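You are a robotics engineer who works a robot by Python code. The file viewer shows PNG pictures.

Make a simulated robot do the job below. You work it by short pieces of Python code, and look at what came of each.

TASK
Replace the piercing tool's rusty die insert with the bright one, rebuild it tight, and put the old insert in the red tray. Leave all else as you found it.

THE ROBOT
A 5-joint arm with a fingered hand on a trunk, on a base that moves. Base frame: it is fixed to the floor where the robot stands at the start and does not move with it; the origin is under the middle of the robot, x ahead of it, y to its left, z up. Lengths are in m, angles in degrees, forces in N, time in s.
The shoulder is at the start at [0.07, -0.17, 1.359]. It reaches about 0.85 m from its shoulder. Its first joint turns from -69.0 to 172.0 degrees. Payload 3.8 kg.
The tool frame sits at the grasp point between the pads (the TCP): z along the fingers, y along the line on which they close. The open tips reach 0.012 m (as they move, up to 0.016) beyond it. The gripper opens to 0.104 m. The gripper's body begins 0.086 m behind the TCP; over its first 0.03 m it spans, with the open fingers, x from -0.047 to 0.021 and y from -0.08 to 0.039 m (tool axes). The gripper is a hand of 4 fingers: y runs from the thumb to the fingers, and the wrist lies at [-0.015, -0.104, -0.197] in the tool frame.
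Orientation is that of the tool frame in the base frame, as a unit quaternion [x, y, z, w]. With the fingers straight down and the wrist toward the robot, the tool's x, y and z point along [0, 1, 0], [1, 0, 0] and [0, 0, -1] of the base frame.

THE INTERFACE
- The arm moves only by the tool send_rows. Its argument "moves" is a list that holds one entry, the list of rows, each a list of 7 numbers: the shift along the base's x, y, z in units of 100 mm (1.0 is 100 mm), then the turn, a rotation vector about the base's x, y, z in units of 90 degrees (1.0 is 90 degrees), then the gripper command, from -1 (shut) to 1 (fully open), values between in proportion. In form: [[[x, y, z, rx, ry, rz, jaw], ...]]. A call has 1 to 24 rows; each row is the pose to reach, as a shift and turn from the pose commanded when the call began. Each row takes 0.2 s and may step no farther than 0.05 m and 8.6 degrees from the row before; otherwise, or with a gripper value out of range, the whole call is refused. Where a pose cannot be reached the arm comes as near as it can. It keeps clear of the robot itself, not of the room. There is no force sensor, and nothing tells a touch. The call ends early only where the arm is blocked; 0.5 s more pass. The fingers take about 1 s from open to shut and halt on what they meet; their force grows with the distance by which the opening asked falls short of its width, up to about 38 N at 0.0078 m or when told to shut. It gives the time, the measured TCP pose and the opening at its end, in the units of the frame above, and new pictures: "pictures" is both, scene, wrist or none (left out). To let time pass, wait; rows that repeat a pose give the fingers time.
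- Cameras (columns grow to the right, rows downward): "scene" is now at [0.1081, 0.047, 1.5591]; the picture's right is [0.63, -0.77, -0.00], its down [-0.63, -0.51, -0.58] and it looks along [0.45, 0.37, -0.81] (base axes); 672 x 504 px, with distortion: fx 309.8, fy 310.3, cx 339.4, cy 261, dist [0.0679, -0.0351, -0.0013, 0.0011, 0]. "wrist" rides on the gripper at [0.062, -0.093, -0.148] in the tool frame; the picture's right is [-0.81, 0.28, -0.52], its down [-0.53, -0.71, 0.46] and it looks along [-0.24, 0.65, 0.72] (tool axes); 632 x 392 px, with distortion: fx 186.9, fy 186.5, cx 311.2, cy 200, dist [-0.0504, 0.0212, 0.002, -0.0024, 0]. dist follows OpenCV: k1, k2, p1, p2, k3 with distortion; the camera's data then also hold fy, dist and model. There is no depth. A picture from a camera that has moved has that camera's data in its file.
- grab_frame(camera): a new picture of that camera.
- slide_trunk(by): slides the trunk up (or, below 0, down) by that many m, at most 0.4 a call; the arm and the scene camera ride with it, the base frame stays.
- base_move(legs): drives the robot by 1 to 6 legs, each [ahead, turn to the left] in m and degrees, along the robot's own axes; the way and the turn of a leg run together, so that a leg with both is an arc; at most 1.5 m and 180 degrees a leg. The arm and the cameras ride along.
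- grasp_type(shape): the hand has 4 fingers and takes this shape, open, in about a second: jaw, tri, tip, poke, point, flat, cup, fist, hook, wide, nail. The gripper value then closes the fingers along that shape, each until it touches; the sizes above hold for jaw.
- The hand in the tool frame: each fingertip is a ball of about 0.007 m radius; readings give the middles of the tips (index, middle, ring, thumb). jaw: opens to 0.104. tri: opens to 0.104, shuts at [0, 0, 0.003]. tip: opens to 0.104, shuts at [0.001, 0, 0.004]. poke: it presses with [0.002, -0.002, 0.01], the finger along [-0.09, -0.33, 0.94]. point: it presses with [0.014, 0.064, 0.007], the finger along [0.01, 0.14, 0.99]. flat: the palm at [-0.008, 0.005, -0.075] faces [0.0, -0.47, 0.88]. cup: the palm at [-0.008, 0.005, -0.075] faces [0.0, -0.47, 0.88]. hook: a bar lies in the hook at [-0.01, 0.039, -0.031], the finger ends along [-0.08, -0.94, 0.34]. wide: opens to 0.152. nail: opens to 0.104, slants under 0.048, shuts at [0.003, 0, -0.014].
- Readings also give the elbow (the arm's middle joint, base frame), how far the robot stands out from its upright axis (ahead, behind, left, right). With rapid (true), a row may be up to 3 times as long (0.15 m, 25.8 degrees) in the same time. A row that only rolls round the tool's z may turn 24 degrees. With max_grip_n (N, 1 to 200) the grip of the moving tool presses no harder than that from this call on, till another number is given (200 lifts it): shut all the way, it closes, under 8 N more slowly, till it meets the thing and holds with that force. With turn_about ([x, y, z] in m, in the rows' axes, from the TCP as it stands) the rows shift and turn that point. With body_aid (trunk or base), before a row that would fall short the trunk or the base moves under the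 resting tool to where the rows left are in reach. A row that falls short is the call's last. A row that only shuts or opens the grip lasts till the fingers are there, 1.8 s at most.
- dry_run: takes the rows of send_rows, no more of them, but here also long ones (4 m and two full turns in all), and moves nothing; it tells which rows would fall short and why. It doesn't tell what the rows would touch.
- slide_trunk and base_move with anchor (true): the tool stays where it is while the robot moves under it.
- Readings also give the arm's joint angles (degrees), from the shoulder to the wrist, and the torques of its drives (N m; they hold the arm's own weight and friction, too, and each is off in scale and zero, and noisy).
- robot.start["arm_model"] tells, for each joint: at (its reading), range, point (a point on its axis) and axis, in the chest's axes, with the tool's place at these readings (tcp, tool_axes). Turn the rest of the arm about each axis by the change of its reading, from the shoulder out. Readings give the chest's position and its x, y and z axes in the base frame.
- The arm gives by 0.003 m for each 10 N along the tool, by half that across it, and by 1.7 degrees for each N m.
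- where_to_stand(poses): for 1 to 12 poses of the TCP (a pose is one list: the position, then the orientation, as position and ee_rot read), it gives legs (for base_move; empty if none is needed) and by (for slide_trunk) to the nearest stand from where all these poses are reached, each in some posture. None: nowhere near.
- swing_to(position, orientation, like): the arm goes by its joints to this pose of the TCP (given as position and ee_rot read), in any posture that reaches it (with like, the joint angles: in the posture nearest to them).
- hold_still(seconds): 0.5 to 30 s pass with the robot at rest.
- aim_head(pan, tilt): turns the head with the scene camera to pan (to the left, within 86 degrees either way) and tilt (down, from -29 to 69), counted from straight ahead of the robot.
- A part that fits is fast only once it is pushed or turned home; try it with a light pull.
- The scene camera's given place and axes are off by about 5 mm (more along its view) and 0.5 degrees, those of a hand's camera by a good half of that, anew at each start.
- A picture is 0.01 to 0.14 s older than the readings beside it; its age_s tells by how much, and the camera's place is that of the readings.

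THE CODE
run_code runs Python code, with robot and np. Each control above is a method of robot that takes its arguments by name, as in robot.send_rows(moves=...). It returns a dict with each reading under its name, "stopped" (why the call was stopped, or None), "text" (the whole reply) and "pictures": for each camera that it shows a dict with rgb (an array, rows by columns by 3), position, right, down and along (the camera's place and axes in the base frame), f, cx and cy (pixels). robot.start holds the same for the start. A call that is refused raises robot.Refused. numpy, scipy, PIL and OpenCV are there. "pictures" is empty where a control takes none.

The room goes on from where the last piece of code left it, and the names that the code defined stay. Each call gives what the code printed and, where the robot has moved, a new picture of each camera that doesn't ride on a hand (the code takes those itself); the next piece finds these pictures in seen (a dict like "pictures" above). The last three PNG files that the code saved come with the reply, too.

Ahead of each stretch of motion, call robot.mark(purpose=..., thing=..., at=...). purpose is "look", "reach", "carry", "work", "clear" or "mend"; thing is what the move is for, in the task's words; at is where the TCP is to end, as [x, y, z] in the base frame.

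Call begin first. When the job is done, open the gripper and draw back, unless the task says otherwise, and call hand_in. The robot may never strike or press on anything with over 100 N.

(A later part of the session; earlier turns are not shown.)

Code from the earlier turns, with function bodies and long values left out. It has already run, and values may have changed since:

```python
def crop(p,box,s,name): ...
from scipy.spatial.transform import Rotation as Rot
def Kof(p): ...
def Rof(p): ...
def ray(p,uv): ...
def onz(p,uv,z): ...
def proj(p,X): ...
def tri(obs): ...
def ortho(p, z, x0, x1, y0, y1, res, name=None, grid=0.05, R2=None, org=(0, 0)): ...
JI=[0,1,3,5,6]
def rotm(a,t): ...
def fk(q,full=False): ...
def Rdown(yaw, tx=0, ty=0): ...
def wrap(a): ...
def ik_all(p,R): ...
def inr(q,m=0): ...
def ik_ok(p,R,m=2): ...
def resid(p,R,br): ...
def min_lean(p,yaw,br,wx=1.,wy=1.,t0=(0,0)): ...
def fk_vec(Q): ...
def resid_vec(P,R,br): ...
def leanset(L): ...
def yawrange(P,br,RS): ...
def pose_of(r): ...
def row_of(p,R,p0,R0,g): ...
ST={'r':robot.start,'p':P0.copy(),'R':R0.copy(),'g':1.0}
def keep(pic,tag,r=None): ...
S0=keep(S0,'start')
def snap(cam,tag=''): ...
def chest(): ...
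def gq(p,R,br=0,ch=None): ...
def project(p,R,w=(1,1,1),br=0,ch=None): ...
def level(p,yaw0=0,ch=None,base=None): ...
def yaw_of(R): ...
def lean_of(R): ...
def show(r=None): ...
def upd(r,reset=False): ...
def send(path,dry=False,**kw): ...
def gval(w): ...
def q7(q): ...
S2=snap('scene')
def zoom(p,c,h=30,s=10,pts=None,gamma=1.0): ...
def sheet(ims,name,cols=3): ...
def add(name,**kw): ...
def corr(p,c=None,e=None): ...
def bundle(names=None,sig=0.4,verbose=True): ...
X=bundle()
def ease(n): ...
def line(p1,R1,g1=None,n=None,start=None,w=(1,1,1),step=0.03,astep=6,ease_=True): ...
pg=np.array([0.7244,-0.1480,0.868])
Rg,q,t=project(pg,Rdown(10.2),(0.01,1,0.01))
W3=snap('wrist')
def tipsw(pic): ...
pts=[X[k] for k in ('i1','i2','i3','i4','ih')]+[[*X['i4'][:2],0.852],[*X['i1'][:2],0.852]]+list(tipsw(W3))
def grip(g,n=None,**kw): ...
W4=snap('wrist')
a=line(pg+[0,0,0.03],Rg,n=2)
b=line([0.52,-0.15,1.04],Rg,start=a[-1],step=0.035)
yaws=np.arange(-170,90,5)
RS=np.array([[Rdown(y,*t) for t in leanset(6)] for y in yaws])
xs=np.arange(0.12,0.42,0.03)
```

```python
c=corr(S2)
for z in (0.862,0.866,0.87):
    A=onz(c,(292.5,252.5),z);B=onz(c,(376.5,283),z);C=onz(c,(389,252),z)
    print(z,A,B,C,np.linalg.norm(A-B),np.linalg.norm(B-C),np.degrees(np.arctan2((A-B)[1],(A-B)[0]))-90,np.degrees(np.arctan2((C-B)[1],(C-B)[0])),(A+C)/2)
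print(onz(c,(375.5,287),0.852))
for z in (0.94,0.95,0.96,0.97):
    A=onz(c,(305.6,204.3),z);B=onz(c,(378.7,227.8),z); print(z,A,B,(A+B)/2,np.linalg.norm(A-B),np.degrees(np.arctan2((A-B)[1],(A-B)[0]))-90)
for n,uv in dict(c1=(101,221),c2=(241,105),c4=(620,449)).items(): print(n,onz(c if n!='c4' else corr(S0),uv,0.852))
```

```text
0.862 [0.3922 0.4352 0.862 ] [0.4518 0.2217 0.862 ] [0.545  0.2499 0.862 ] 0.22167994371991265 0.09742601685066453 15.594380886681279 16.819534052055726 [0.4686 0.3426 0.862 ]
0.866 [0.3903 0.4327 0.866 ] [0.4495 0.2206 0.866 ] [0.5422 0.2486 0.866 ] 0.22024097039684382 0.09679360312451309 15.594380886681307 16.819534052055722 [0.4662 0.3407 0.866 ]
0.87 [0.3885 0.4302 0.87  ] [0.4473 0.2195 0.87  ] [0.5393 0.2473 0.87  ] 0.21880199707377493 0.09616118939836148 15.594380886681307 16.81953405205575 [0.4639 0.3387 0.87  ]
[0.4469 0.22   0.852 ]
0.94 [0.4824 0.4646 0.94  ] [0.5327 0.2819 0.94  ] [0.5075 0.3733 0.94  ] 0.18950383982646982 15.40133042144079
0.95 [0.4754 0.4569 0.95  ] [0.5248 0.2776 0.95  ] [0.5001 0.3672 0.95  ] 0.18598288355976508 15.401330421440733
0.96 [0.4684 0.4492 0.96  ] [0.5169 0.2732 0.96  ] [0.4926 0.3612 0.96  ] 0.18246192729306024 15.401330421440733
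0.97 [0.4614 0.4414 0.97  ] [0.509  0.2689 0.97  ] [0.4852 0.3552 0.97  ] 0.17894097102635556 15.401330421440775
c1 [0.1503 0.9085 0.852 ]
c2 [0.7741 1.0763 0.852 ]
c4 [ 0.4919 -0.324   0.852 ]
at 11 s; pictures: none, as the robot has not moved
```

```python
a=line(pg+[0,0,0.03],Rg,n=2); b=line([0.50,-0.15,0.93],Rg,start=a[-1],step=0.035)
send(a+b); print(ST['r']['fingertips'])
def trunk(by):
    r=robot.slide_trunk(by=float(by)); ST['p']=ST['p']+[0,0,by]; return upd(r)
trunk(0.2); print(ST['r']['trunk travel left (down, up)'],ST['r']['stands out'])
W5=snap('wrist'); S5=snap('scene')
sheet([zoom(W4,(310,240),(60,60),5,None,0.7),zoom(W5,(310,240),(60,60),5,None,0.7)],'a.png')
crop(W5,(0,0,632,392),2,'b.png')
```

```text
t 13.8 p [ 0.4991 -0.1505  0.9316] yaw 10.33 lean [-0.19 -5.96] err [-0.9 -0.5  1.6] open 0.0292 q [ 12.   -1.7 122.  -96.3 -12.6] tq [10.12  1.15  6.1   0.93  0.12] chest [-0.0002, 0.0, 1.2799] hd 0.00 stopped None
[[0.008, 0.021, 0.004], [-0.0093, 0.021, 0.0035], [-0.0243, -0.0045, -0.065], [0.0001, -0.0249, 0.003]]
t 16.8 p [ 0.5003 -0.1495  1.13  ] yaw 10.41 lean [-0.12 -5.87] err [ 0.3  0.5 -0. ] open 0.0286 q [ 12.1  -1.8 121.7 -96.2 -12.6] tq [9.74 0.85 6.61 0.92 0.08] chest [-0.0001, -0.0006, 1.4786] hd 0.00 stopped None
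[-0.932, 0.008] [0.561, 0.272, 0.309, 0.309]
at 17 s; pictures: scene, a.png, b.png
```

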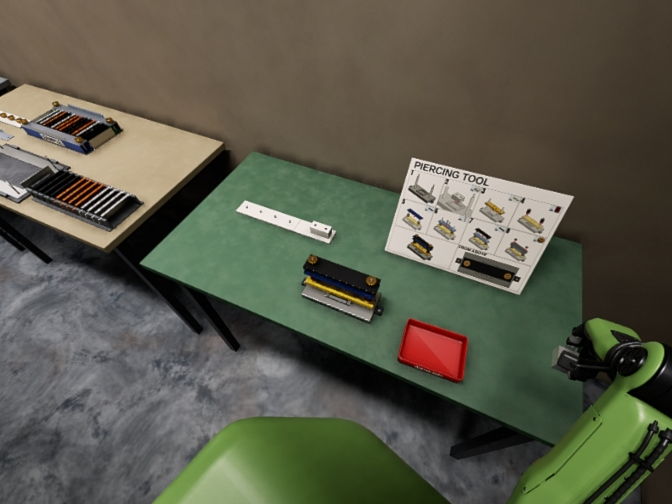

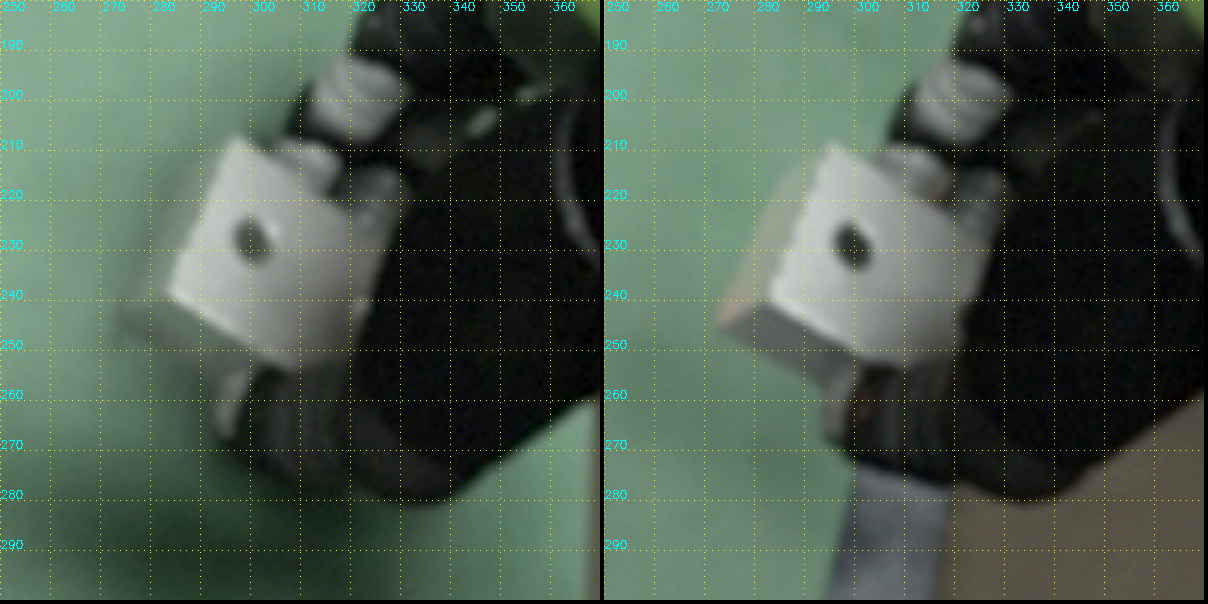

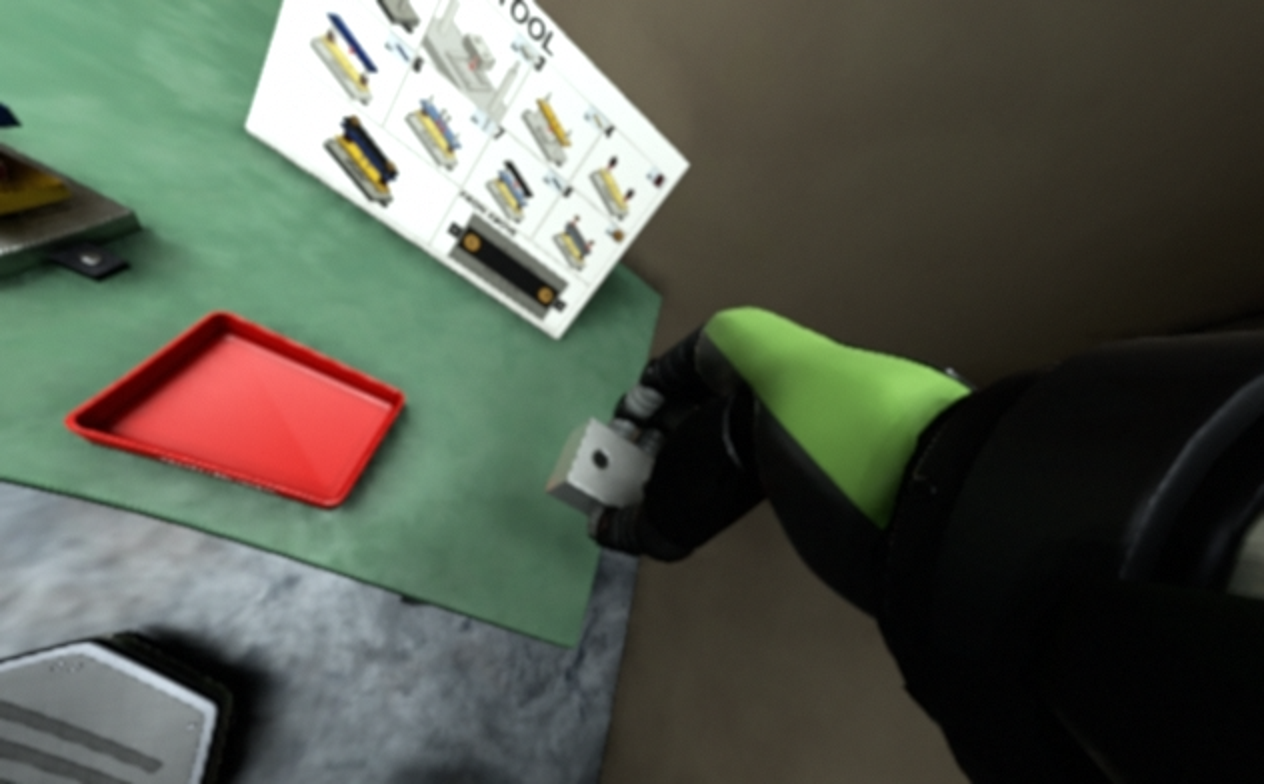

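```python
sheet([zoom(S5,(342,290),(48,38),11,None,0.7)],'a.png')
sheet([zoom(S0,(345,265),(52,42),11,None,0.7)],'b.png')
sheet([zoom(W5,(45,105),(45,55),8,None,0.6)],'c.png')
```

```text
at 17 s; pictures: a.png, b.png, c.png
```

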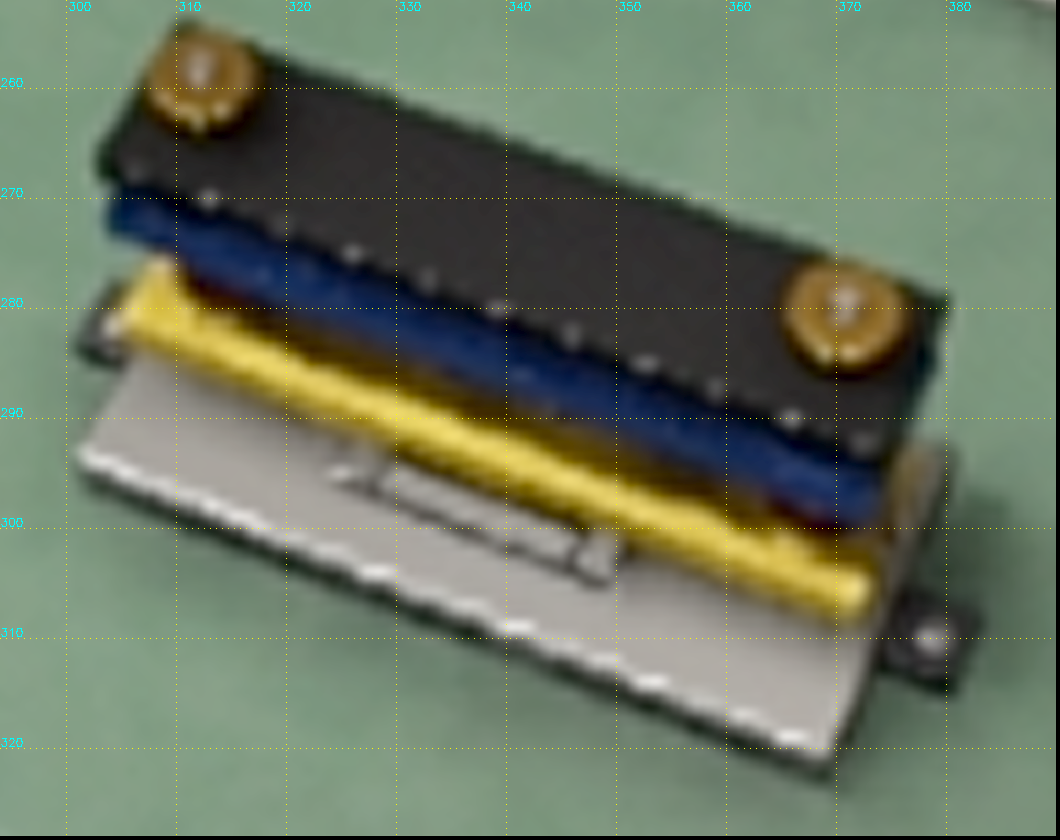

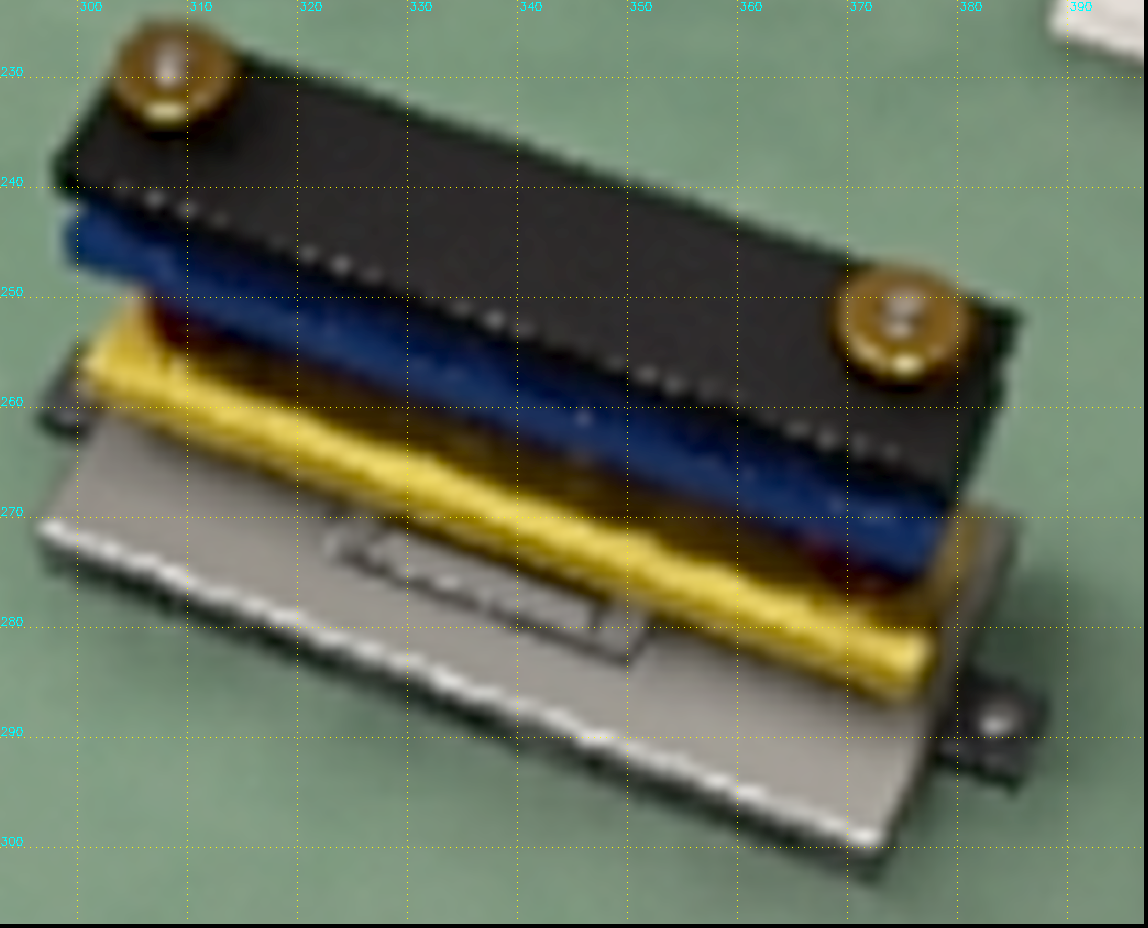

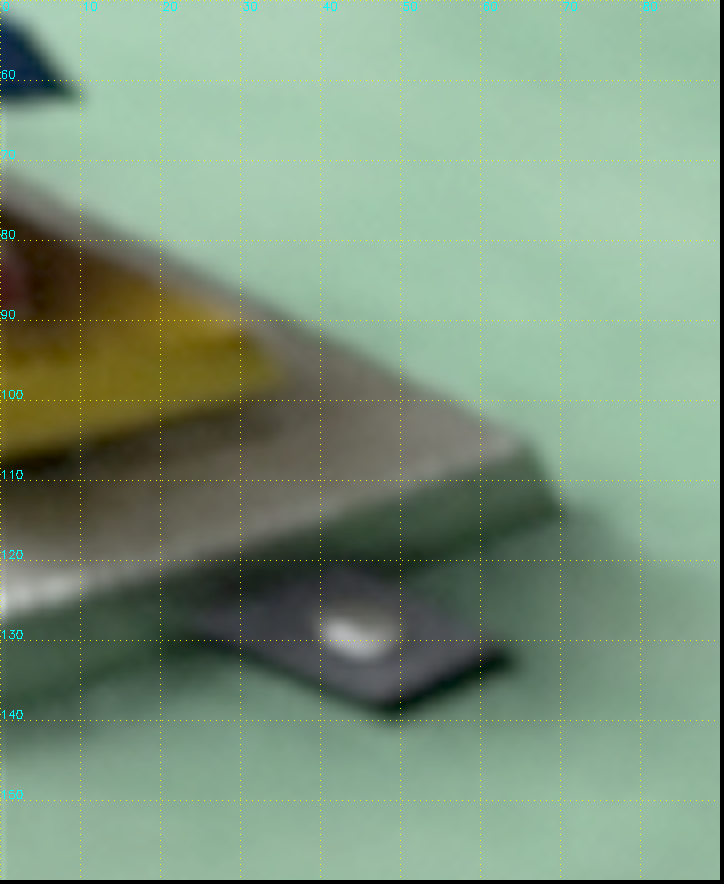

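```python
add('nL',S0=(308.6,229.5),S2=(305.7,204.5),S5=(312.4,258.8))
add('nR',S0=(375,251.8),S2=(378.7,227.9),S5=(370.8,280.2))
add('bFL',S0=(296.3,271),S2=(292.3,252.6),S5=(300.6,293.6))
add('bFR',S0=(373,300),S2=(376.6,283.2),S5=(369.6,321))
add('bBR',S0=(385.8,270.7),S2=(389,252),S5=(381,293.6),W5=(66.3,105.2))
add('boltR',S0=(383.7,288.3),S2=(387.2,271.2),S5=(378.7,309.8),W5=(45,128.3))
add('kBR',S0=(386,251.6),S2=(390.4,228.4),S5=(380.3,279.2))
X=bundle()
print(np.linalg.norm(X['nL']-X['nR']),(X['nL']+X['nR'])/2,(X['bFL']+X['bBR'])/2)
```

```text
scene [-0.6  0.6  1. ] [ 0.12  0.18 -0.2 ] sd [2.7 2.6 3.7] [0.2  0.2  0.18]
wrist [ 0.   0.2 -0.3] [-0.08  0.03  0.17] sd [1.9 1.8 2.8] [0.19 0.2  0.17]
rms 0.16725824790027585
i1 [ 0.7375 -0.1187  0.8715] [3.  2.2 3. ]
i2 [ 0.7468 -0.172   0.8714] [3.  2.3 3. ]
i3 [ 0.7107 -0.1795  0.8703] [2.9 2.3 2.9]
i4 [ 0.7008 -0.1252  0.8719] [2.8 2.2 2.9]
ih [ 0.7208 -0.1334  0.8723] [2.9 2.2 2.9]
card [ 0.8017 -0.0691  0.8547] [3.4 2.2 3.3]
nL [0.4436 0.4204 0.9964] [5.1 5.4 7.5]
nR [0.4878 0.2569 0.9974] [5.5 3.5 7.5]
bFL [0.389  0.4305 0.8703] [ 5.5  6.9 11.4]
bFR [0.4468 0.2195 0.8713] [ 6.6  3.8 12.3]
bBR [0.5388 0.2455 0.8724] [3.7 2.9 5.2]
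boltR [0.496  0.2214 0.8617] [3.4 2.7 5.3]
kBR [0.5161 0.2442 0.9799] [5.9 3.4 7.8]
0.16943194798285233 [0.4657 0.3387 0.9969] [0.4639 0.338  0.8713]
at 17 s; pictures: none, as the robot has not moved
```

```python
def heading(): c,C=chest(); return np.degrees(np.arctan2(C[1,0],C[0,0]))
def drive(legs):
    c0,C0=chest()
    r=robot.base_move(legs=[[float(a),float(b)] for a,b in legs]); ST['r']=r
    c1,C1=chest(); M=C1@C0.T
    ST['p']=c1+M@(ST['p']-c0); ST['R']=M@ST['R']
    upd(r); print(r['robot x, y, heading'],r['stands out']); return r
TC=np.array([0.465,0.339]); TY=15.4
def T(u,v,z=None):
    a=np.radians(TY); xy=TC+u*np.array([np.cos(a),np.sin(a)])+v*np.array([-np.sin(a),np.cos(a)])
    return xy if z is None else np.r_[xy,z]
def Tinv(p):
    a=np.radians(TY); d=np.array(p)[:2]-TC; return np.r_[d@[np.cos(a),np.sin(a)],d@[-np.sin(a),np.cos(a)],np.array(p)[2:]]
PS=T(-0.48,0.154); print(PS)
robot.mark(purpose='carry',thing='bright die insert',at=T(0.0,0.19,0.87).tolist())
d=PS-chest()[0][:2]; drive([[0,np.degrees(np.arctan2(d[1],d[0]))-heading()]])
d=PS-chest()[0][:2]; e=wrap(np.degrees(np.arctan2(d[1],d[0]))-heading()); print(d,e)
if abs(e)<6: drive([[np.linalg.norm(d),2*e]])
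print(Tinv(chest()[0]))
```

```text
[-0.0387  0.36  ]
t 21.2 p [0.0631 0.5186 1.1315] yaw 110.30 lean [ 0.03 -6.05] err [-0.5 -0.2  1.1] open 0.0285 q [ 12.1  -1.8 121.8 -96.5 -12.9] tq [9.95 1.64 6.24 1.   0.11] chest [0.0003, 0.0007, 1.479] hd 99.68 stopped None
[0.0005, -0.0029, 99.7] [0.56, 0.272, 0.309, 0.309]
[-0.039   0.3593] -3.4939855852934727
t 23.9 p [0.0804 0.8631 1.1309] yaw 104.03 lean [ 0.05 -6.  ] err [ 1.7 -2.2  2. ] open 0.0291 q [ 12.   -1.7 121.8 -96.4 -12.9] tq [9.53 1.19 6.61 1.03 0.14] chest [-0.0412, 0.3577, 1.478] hd 93.35 stopped None
[-0.0405, 0.3563, 93.3] [0.561, 0.272, 0.309, 0.309]
[-0.4831  0.1525  1.478 ]
at 24 s; pictures: scene
```

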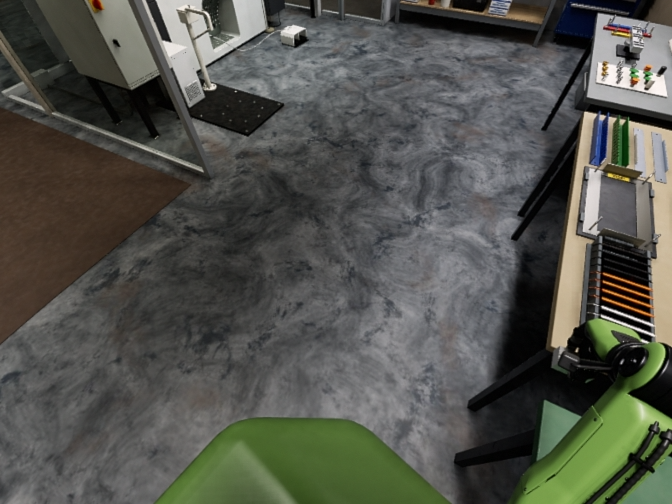

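```python
drive([[0,(62.4-heading())/1.035]])
def look(X):
    c,C=chest(); d=C.T@(np.array(X)-c)-np.array([0.05,0,0.22])
    pan=np.degrees(np.arctan2(d[1],d[0])); tilt=np.degrees(np.arctan2(-d[2],np.hypot(d[0],d[1])))
    return upd(robot.aim_head(pan=float(np.clip(pan,-85,85)),tilt=float(np.clip(tilt,-20,68))))
look(T(0.03,0.08,0.93))
S6=snap('scene'); W6=snap('wrist'); print(S6['position'],S6['head'])
sheet([zoom(S6,proj(corr(S6),T(0,0,0.93))[0],(65,50),9,proj(corr(S6),[X[k] for k in('nL','nR','bFL','bFR','bBR','boltR')]),0.7)],'a.png')
crop(W6,(0,0,632,392),2,'b.png')
```

```text
t 26.0 p [0.3162 0.7343 1.1304] yaw 74.00 lean [ 0.06 -6.14] err [-1.4 -0.4  0.4] open 0.0291 q [ 12.   -1.7 121.8 -96.4 -12.8] tq [10.35  0.93  6.54  0.95  0.08] chest [-0.0398, 0.3543, 1.4786] hd 63.43 stopped None
[-0.0418, 0.3573, 63.5] [0.56, 0.272, 0.309, 0.309]
t 28.1 p [0.3164 0.7341 1.1305] yaw 74.00 lean [ 0.06 -6.14] err [-1.2 -0.6  0.5] open 0.029 q [ 12.1  -1.7 121.8 -96.4 -12.8] tq [9.69 0.78 6.44 0.98 0.01] chest [-0.0395, 0.3539, 1.4786] hd 63.47 stopped None
[0.0535 0.4038 1.6751] [-60.5, 57.4]
at 28 s; pictures: scene, a.png, b.png
```

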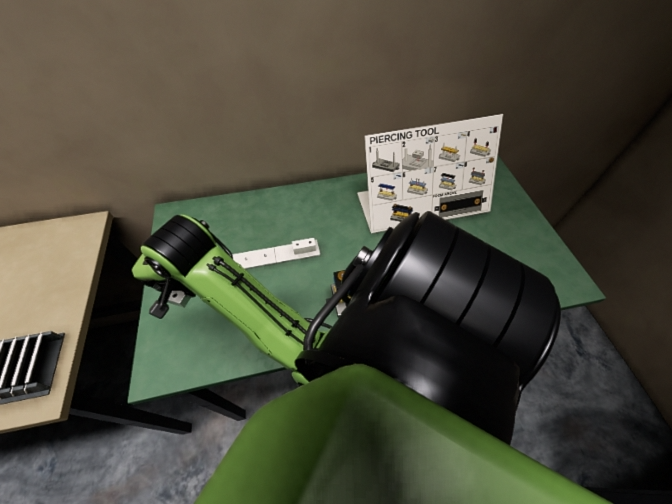

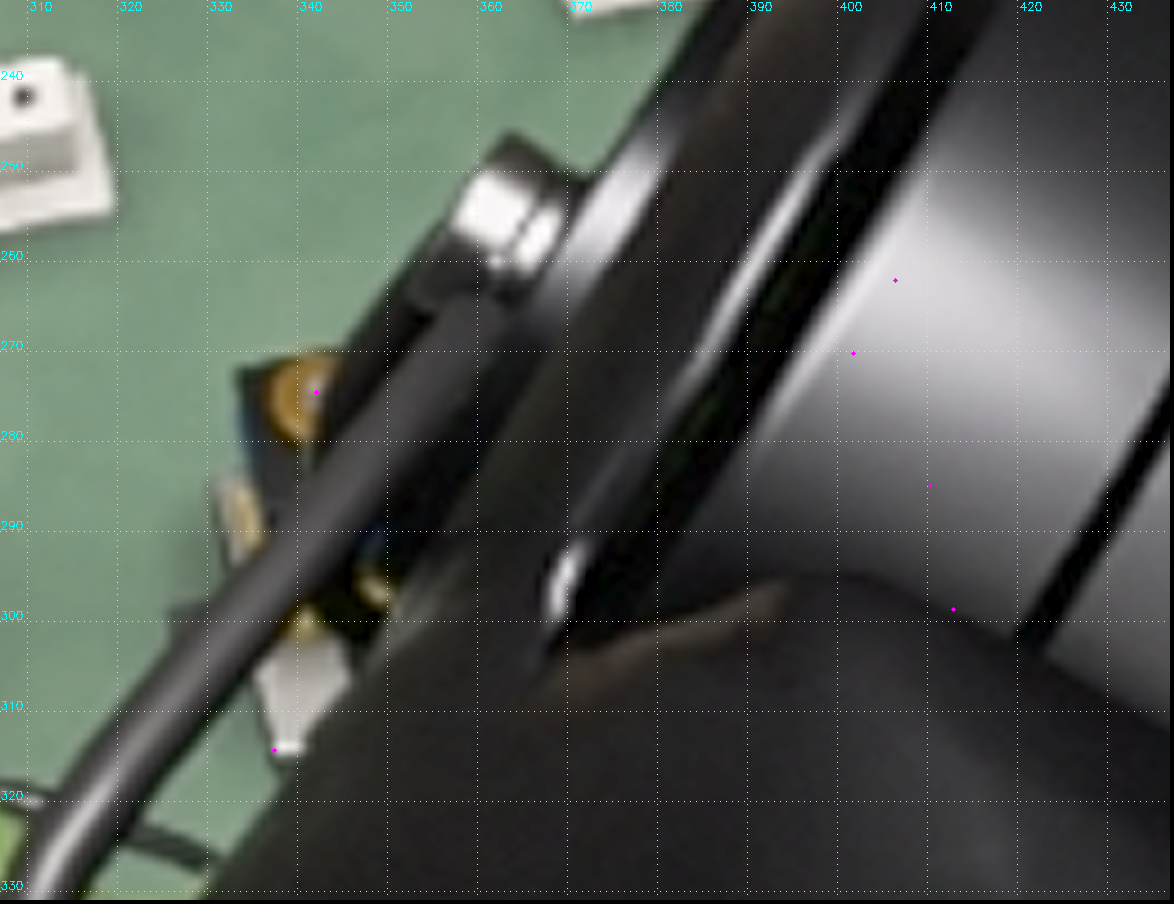

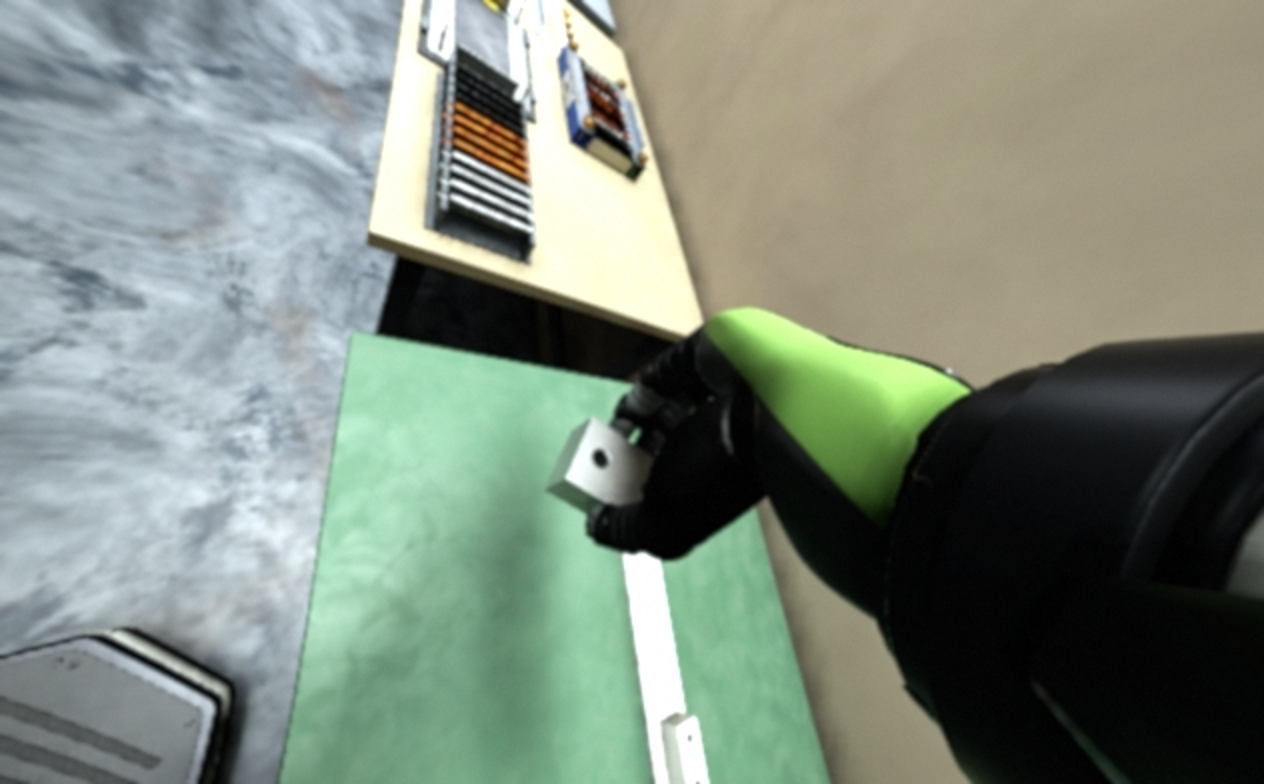

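```python
sheet([zoom(S6,(275,252),(50,22),11,None,1.6),zoom(S2,(280,178),(62,26),9,None,1.6)],'a.png',1)
def chat(hd,z): return (np.r_[chest()[0][:2],z],Rot.from_euler('z',TY+hd,degrees=True).as_matrix())
for u,v in ((-0.08,0.17),(0,0.18),(0.05,0.17),(0.09,0.17),(0.05,0.22),(0,0.22),(0.2,0.17),(0.2,0.21),(-0.1,0),(0.175,0),(-0.05,-0.29),(0.08,-0.17),(-0.1,-0.16)):
    s='%.2f %.2f '%(u,v)
    for hd,zc,base in ((48,1.479,Rdown(TY+20,0,-6.3)),(0,1.40,Rdown(TY)),(0,1.34,Rdown(TY))):
        try:
            ch=chat(hd,zc);p=T(u,v,0.868);R=level(p,ch=ch,base=base); s+=' | yaw %5.1f q %s'%(yaw_of(R)-TY,gq(p,R,0,ch)[1].round(0))
        except Exception as e: s+=' | none'
    print(s)
```

```text
-0.08 0.17  | yaw  44.4 q [-32.  19. 102. -34.  17.] | yaw  30.5 q [-12. -24. 103. -61. -42.] | yaw  36.9 q [-10. -27. 113. -76. -48.]
0.00 0.18  | yaw  34.3 q [-21.  23.  94. -40.  26.] | yaw  31.4 q [  3. -21.  88. -60. -36.] | yaw  36.0 q [  4. -23.  99. -74. -40.]
0.05 0.17  | yaw  26.3 q [-16.  26.  88. -42.  34.] | yaw  28.1 q [ 12. -18.  79. -58. -30.] | yaw  31.5 q [ 12. -19.  89. -70. -33.]
0.09 0.17  | yaw  20.4 q [-10.  27.  81. -43.  37.] | yaw  26.6 q [ 19. -16.  68. -54. -26.] | yaw  29.4 q [ 19. -18.  80. -67. -28.]
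0.05 0.22  | yaw  30.5 q [-10.  21.  85. -43.  25.] | yaw  36.2 q [ 14. -22.  73. -57. -36.] | yaw  40.6 q [ 15. -24.  83. -70. -40.]
0.00 0.22  | yaw  36.9 q [-17.  19.  92. -42.  20.] | yaw  38.8 q [  5. -24.  84. -61. -43.] | yaw  44.6 q [  7. -27.  94. -74. -48.]
0.20 0.17  | yaw   7.6 q [ 11.  28.  53. -40.  39.] | none | yaw  23.0 q [ 43. -14.  40. -49. -17.]
0.20 0.21  | yaw  13.2 q [ 15.  25.  50. -38.  32.] | none | yaw  27.1 q [ 48. -16.  30. -44. -18.]
-0.10 0.00  | yaw  57.3 q [-53.  40.  94.  -3.  29.] | yaw   0.9 q [-18.  -1. 113. -58.  -2.] | yaw   1.1 q [-17.  -1. 125. -71.  -2.]
0.17 0.00  | yaw -31.8 q [ -1.  37.  57. -56.  78.] | yaw   0.8 q [ 32.  -0.  51. -46.  -1.] | yaw   0.9 q [ 31.  -1.  66. -59.  -1.]
-0.05 -0.29  | yaw  35.8 q [-41.  43.  23.  49.  48.] | yaw -53.0 q [ -5.  32.  90. -65.  62.] | yaw -64.4 q [ -2.  35. 100. -83.  70.]
0.08 -0.17  | yaw  17.5 q [-39.  51.  56.   4.  69.] | yaw -25.1 q [ 14.  16.  76. -57.  26.] | yaw -27.9 q [ 15.  17.  87. -69.  28.]
-0.10 -0.16  | yaw  65.0 q [-58.  45.  65.  32.  28.] | yaw -24.9 q [-19.  23. 109. -59.  39.] | yaw -30.4 q [-18.  27. 121. -73.  46.]
at 28 s; pictures: a.png
```

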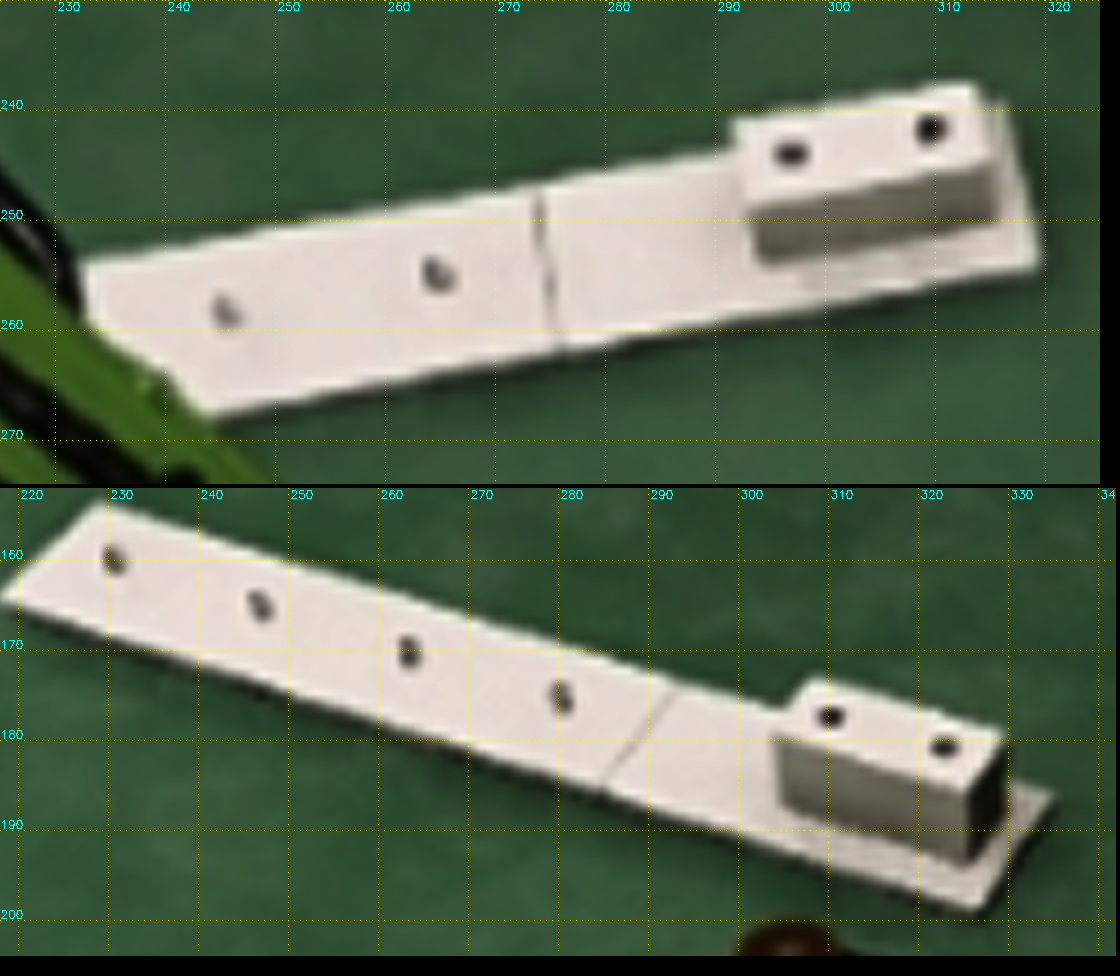

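```python
add('rL',S6=(296.9,243.9),S2=(310.4,177.4)); add('rR',S6=(309.7,241.7),S2=(323,180.8))
add('stFR',S6=(319.4,254.3),S2=(326.6,199))
add('nL',S6=(342.3,274.6))
X=bundle(verbose=False)
for k in ('rL','rR','stFR','nL','nR'): print(k,X[k],Tinv(X[k]))
def equiv(p,R,ch):
    c,C=chest(); M=C@ch[1].T; return c+M@(p-ch[0]),M@R
for u,v,z,zc in ((0.05,0.17,0.868,1.40),(0.05,0.17,0.93,1.40),(0.0,0.18,0.868,1.40),(0.2,0.16,0.92,1.40),(0.2,0.2,0.92,1.40),(0.2,0.2,0.98,1.40),(-0.1,0,0.868,1.40),(0,0,1.06,1.40),(0,0.085,1.04,1.40),(-0.1,0,1.04,1.40)):
    try:
        ch=chat(0,zc);p=T(u,v,z);R=level(p,ch=ch,base=Rdown(TY)); print(u,v,z,gq(p,R,0,ch)[1].round(0),end=' ')
        p,R=equiv(p,R,ch); send(line(p,R,n=16),dry=True)
    except Exception as e: print(u,v,z,e)
```

```text
rL [0.6092 0.5692 0.888 ] [0.2002 0.1836 0.888 ]
rR [0.619  0.5299 0.8897] [0.1992 0.1431 0.8897]
stFR [0.5972 0.4997 0.8541] [0.1701 0.1198 0.8541]
nL [0.443  0.4202 0.9975] [0.0004 0.0841 0.9975]
nR [0.4877 0.2572 0.9975] [ 0.0002 -0.0849  0.9975]
0.05 0.17 0.868 [ 12. -18.  79. -58. -30.] would fall short: row 7, 8, 9, 10, 11, 12, 13, 14, 15, 16 (row 7: the arm would meet the robot's body; short by 0.009 m and 1.0 degrees; no clear posture reaches the last pose from here; with body_aid the robot looks for a place from which the rows are in reach)
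0.05 0.17 0.93 [ 13. -19.  90. -71. -33.] would fall short: row 7, 8, 9, 10, 11, 12, 13, 14, 15, 16 (row 7: the arm would meet the robot's body; short by 0.012 m and 1.0 degrees; no clear posture reaches the last pose from here; it does with the base -0.1 m ahead and 0.0 to the left and the trunk moved by -0.3; with body_aid the robot looks for a place from which the rows are in reach)
0.0 0.18 0.868 [  3. -21.  88. -60. -36.] would fall short: row 7, 8, 9, 10, 11, 12, 13, 14, 15, 16 (row 7: the arm would meet the robot's body; short by 0.021 m and 2.0 degrees; no clear posture reaches the last pose from here; with body_aid the robot looks for a place from which the rows are in reach)
0.2 0.16 0.92 [ 43. -13.  40. -47. -16.] every row is in reach
0.2 0.2 0.92 [ 48. -16.  29. -42. -17.] would fall short: row 7, 8, 9, 10, 11, 12, 13, 14, 15, 16 (row 7: the arm would meet the robot's body; short by 0.012 m and 1.0 degrees; another posture of the arm reaches the last pose; with body_aid the robot looks for a place from which the rows are in reach)
0.2 0.2 0.98 [ 45. -17.  48. -58. -20.] would fall short: row 7, 8, 9, 10, 11, 12, 13, 14, 15, 16 (row 7: the arm would meet the robot's body; short by 0.01 m and 1.0 degrees; another posture of the arm reaches the last pose; with body_aid the robot looks for a place from which the rows are in reach)
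-0.1 0 0.868 [-18.  -1. 113. -58.  -2.] every row is in reach
0 0 1.06 [  11.   -1.  126. -100.   -2.] every row is in reach
0 0.085 1.04 [ 10. -14. 121. -96. -23.] would fall short: row 11, 12, 13, 14, 15, 16 (row 11: the arm would meet the robot's body; short by 0.006 m and 1.0 degrees; no clear posture reaches the last pose from here; with body_aid the robot looks for a place from which the rows are in reach)
-0.1 0 1.04 [ -7.  -1. 142. -98.  -2.] every row is in reach
at 28 s; pictures: scene
```

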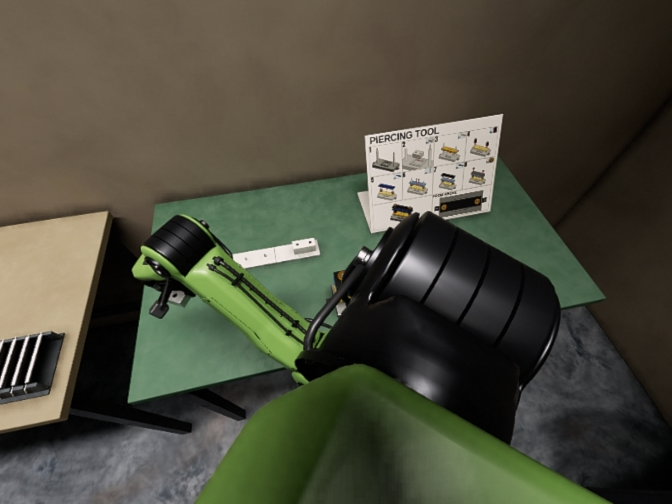

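```python
import re
def fkw(q,ch=None):
    c,C=ch or chest(); p,R=fk(q); return c+C@p,C@R
qn=np.array(ST['r']['joint angles'])[JI]
for q1,q4,q6 in ((-18,113,-58),(-5,110,-70),(10,120,-95),(10,90,-65),(20,75,-60),(30,55,-50),(43,40,-47)):
    qa=np.array([q1,0,q4,q6,0.]); path=[fkw(qn+(qa-qn)*s)+(-1,) for s in np.linspace(1/6,1,6)]
    q2s=np.arange(-3,-19,-1.)
    path+=[fkw([q1,a,q4,q6,1.6*a])+(-1,) for a in q2s]
    rows=[[float(v) for v in row_of(p,R,ST['p'],ST['R'],g)] for p,R,g in path]
    t=robot.dry_run(moves=[rows])['text'].split('\n')[0]; m=re.search(r'\(row (\d+): (.*?);',t)
    print(q1,q4,(q2s[int(m.group(1))-7],m.group(2)) if m else t)
```

```text
-18 113 (np.float64(-11.0), "the arm would meet the robot's body")
-5 110 (np.float64(-11.0), "the arm would meet the robot's body")
10 120 (np.float64(-11.0), "the arm would meet the robot's body")
10 90 (np.float64(-11.0), "the arm would meet the robot's body")
20 75 (np.float64(-11.0), "the arm would meet the robot's body")
30 55 (np.float64(-14.0), "the arm would meet the robot's body")
43 40 (np.float64(-17.0), "the arm would meet the robot's body")
at 28 s; pictures: scene
```

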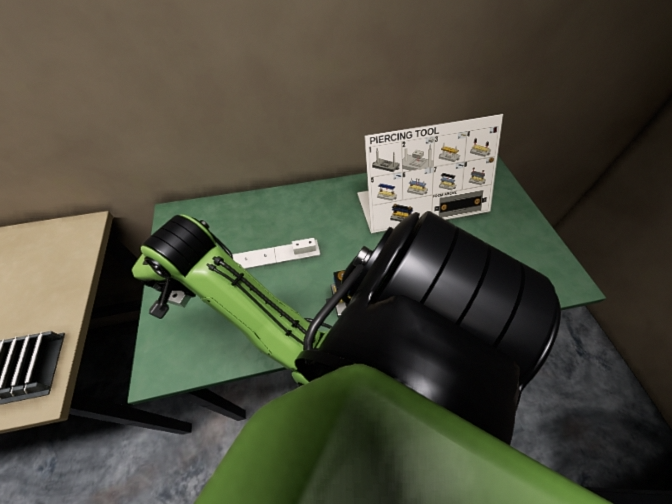

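```python
print(Tinv(chest()[0]))
for th in (3,5,7):
  for zc in (1.40,):
    ch=chat(th,zc)
    print(th,zc,'plate lean',[project(T(0,0,z),Rdown(TY),(0.01,1,0.01),ch=ch)[2][1].round(1) for z in (0.88,0.94,1.02)])
    for u,v,z in ((0,0.085,1.03),(0,0.085,0.92),(0.2,0.184,0.92),(0.11,0.15,0.868),(0.115,0.16,0.868),(0.115,0.16,0.95),(-0.1,0.10,0.868)):
        p=T(u,v,z);R=level(p,ch=ch,base=Rdown(TY)); print('   ',u,v,z,'yaw %.1f'%(yaw_of(R)-TY),gq(p,R,0,ch)[1].round(1))
for u,v in ((0.11,0.15),(0.115,0.16),(0.11,0.17)):
    p=T(u,v,0.868);R=level(p,base=Rdown(TY+20,0,-6.3)); print(u,v,yaw_of(R)-TY,gq(p,R)[1])
```

```text
[-0.4824  0.1483  1.4786]
3 1.4 plate lean [np.float64(-0.1), np.float64(-0.4), np.float64(-0.8)]
    0 0.085 1.03 yaw 18.3 [  7.5 -10.4 121.7 -93.6 -17.3]
    0 0.085 0.92 yaw 15.0 [ -0.   -8.9 106.8 -70.7 -14.9]
    0.2 0.184 0.92 yaw 23.1 [ 42.3 -12.   41.3 -48.2 -14.8]
    0.11 0.15 0.868 yaw 21.4 [ 20.7 -11.3  67.9 -53.3 -17.7]
    0.115 0.16 0.868 yaw 22.6 [ 22.2 -12.   65.3 -52.5 -18.6]
    0.115 0.16 0.95 yaw 25.3 [ 22.7 -13.5  81.1 -69.2 -20.9]
    -0.1 0.1 0.868 yaw 16.6 [-17.8 -13.7 111.9 -58.6 -22. ]
5 1.4 plate lean [np.float64(-0.6), np.float64(-1.2), np.float64(-2.0)]
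    0 0.085 1.03 yaw 16.5 [  6.7  -7.9 123.1 -93.6 -13.1]
    0 0.085 0.92 yaw 14.0 [ -0.9  -6.8 108.  -70.6 -11.3]
    0.2 0.184 0.92 yaw 22.2 [ 40.5 -10.3  45.2 -49.9 -13.1]
    0.11 0.15 0.868 yaw 20.4 [ 19.7  -9.6  69.9 -53.9 -15.1]
    0.115 0.16 0.868 yaw 21.6 [ 21.2 -10.3  67.5 -53.1 -16. ]
    0.115 0.16 0.95 yaw 23.9 [ 21.8 -11.6  83.  -69.6 -18. ]
    -0.1 0.1 0.868 yaw 16.4 [-18.4 -11.8 112.7 -58.4 -18.8]
7 1.4 plate lean [np.float64(-1.1), np.float64(-1.9), np.float64(-3.2)]
    0 0.085 1.03 yaw 14.6 [  5.9  -5.3 124.4 -93.7  -8.8]
    0 0.085 0.92 yaw 13.0 [ -1.7  -4.6 109.1 -70.6  -7.6]
    0.2 0.184 0.92 yaw 21.2 [ 38.8  -8.5  48.7 -51.4 -11.1]
    0.11 0.15 0.868 yaw 19.4 [ 18.7  -7.8  71.9 -54.4 -12.3]
    0.115 0.16 0.868 yaw 20.7 [ 20.2  -8.5  69.5 -53.6 -13.3]
    0.115 0.16 0.95 yaw 22.5 [ 20.9  -9.6  84.9 -70.  -15. ]
    -0.1 0.1 0.868 yaw 16.3 [-19.1  -9.8 113.5 -58.1 -15.5]
0.11 0.15 15.178976151509152 [ -8.389   29.15    78.0976 -43.4193  41.9753]
0.115 0.16 15.627687946420364 [ -6.5168  28.339   76.7594 -43.5088  40.4193]
0.11 0.17 17.495362436242615 [ -6.3541  27.4077  77.4008 -43.4266  38.3579]
at 28 s; pictures: none, as the robot has not moved
```

```python
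pI=T(0.115,0.16,0.868); RI=level(pI,base=Rdown(TY+20,0,-6.3))
robot.mark(purpose='carry',thing='bright die insert',at=pI.tolist())
def lv(p,base): return level(np.array(p),base=base)
p1=T(0.11,0.21,0.98); p2=T(0.115,0.165,0.905)
a=line(p1,lv(p1,RI),step=0.035,w=(.3,.3,1)); b=line(p2,lv(p2,RI),start=a[-1],w=(.1,.1,1))
send(a+b,dry=True); send(a+b)
W7=snap('wrist');S7=snap('scene')
crop(W7,(0,0,632,392),2,'b.png'); sheet([zoom(S7,(320,270),(70,60),7,None,0.7)],'a.png')
```

```text
every row is in reach
t 31.5 p [0.5312 0.5259 0.9065] yaw 27.53 lean [-0.21 -6.31] err [-0.9 -2.7  1.5] open 0.029 q [ -8.5  30.7  86.4 -53.   45.3] tq [ 4.87 11.98  5.97  0.64  0.15] chest [-0.0398, 0.3542, 1.4796] hd 63.47 stopped None
at 32 s; pictures: scene, b.png, a.png
```

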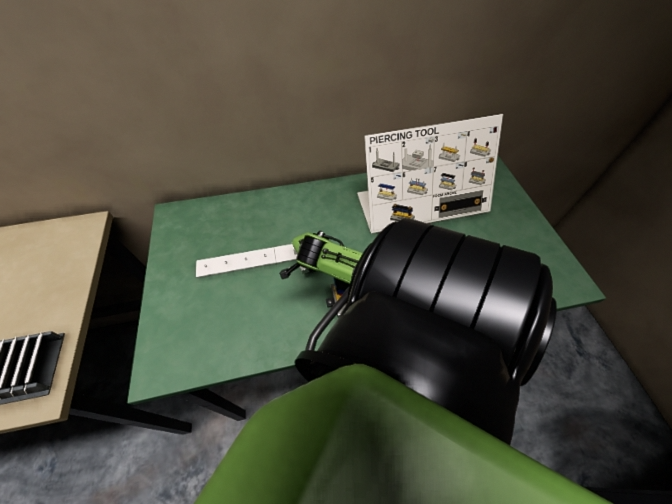

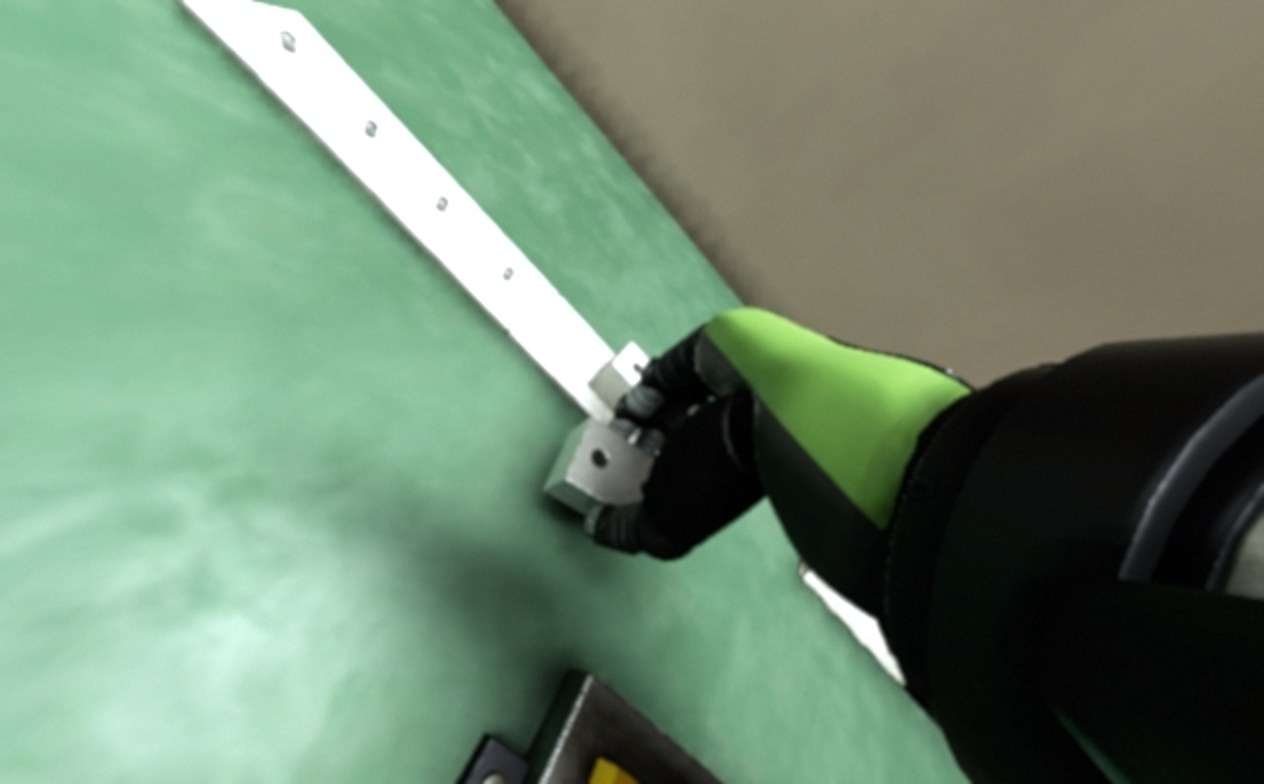

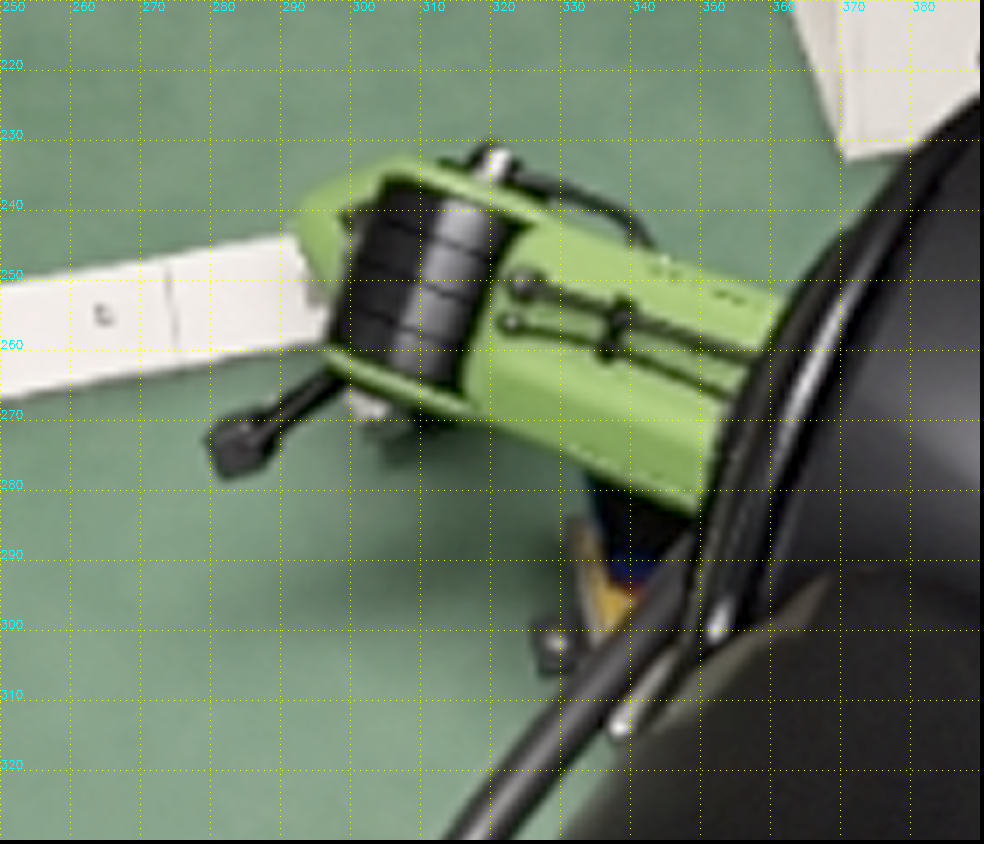

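```python
def sync(verbose=True):
    """commanded position, read from dry runs (no motion)"""
    tips=np.array(ST['r']['fingertips']); acc=[]
    for d in (0,0.00025,0.0005,0.00075):
        t=robot.dry_run(moves=[[[d*10,d*10,d*10,0,0,0,ST['g']]]])
        acc.append(np.array(t['fingertips at the last pose, as now bent (base frame)'])-d)
    F=np.mean(acc,0); pp=F-tips@ST['R'].T
    p=pp.mean(0)
    if verbose: print('sync shift',((p-ST['p'])*1000).round(1),'spread',(np.abs(pp-p).max(0)*1000).round(1),'meas-cmd',((pose_of(ST['r'])[0]-p)*1000).round(1),'rot',np.degrees(Rot.from_matrix(pose_of(ST['r'])[1]@ST['R'].T).as_rotvec()).round(2))
    ST['p']=p
sync()
send(line(pI,RI,n=4,w=(.1,.1,1)))
W8=snap('wrist')
robot.mark(purpose='clear',thing='bright die insert',at=T(0.11,0.17,1.03).tolist())
grip(gval(0.052))
W9=snap('wrist')
p1=T(0.115,0.165,0.93); p2=T(0.09,0.165,1.03)
a=line(p1,lv(p1,Rdown(TY+15,0,-4)),n=3,w=(.3,.3,1)); b=line(p2,lv(p2,Rdown(TY+10)),start=a[-1],w=(.1,.1,1))
send(a+b)
W10=snap('wrist')
sheet([zoom(p,(305,240),(50,50),5,None,0.7) for p in (W8,W9)],'a.png'); crop(W10,(0,0,632,392),2,'b.png')
```

```text
sync shift [-1.  -0.7  1.3] spread [0.5 1.  0.5] meas-cmd [ 0.1 -2.   0.2] rot [ 0.09 -0.19  0.15]
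t 33.3 p [0.5331 0.5242 0.8681] yaw 31.33 lean [-0.05 -6.42] err [-0.3  0.4  0.1] open 0.0292 q [ -6.7  28.4  76.7 -43.2  40.3] tq [ 3.94 11.35  4.91  0.28  0.1 ] chest [-0.0402, 0.3542, 1.4796] hd 63.47 stopped None
t 34.6 p [0.5333 0.5238 0.8676] yaw 31.22 lean [-0.   -6.31] err [-0.1  0.  -0.4] open 0.0516 q [ -6.6  28.4  76.5 -43.1  40.2] tq [ 3.79 10.9   5.41  0.49  0.15] chest [-0.0403, 0.3541, 1.4796] hd 63.47 stopped None
[[0.0094, 0.0329, 0.0044], [-0.0084, 0.0318, 0.0027], [-0.0253, -0.0066, -0.0563], [0.0011, -0.0335, 0.0034]]
t 37.1 p [0.5084 0.5243 1.0304] yaw -3.56 lean [-0.08  0.08] err [0.4 2.3 0.4] open 0.0522 q [ -8.   36.2 111.6 -91.5  76.2] tq [ 5.22 10.    4.82  0.24 -0.01] chest [-0.041, 0.3545, 1.4798] hd 63.47 stopped None
at 37 s; pictures: scene, a.png, b.png
```

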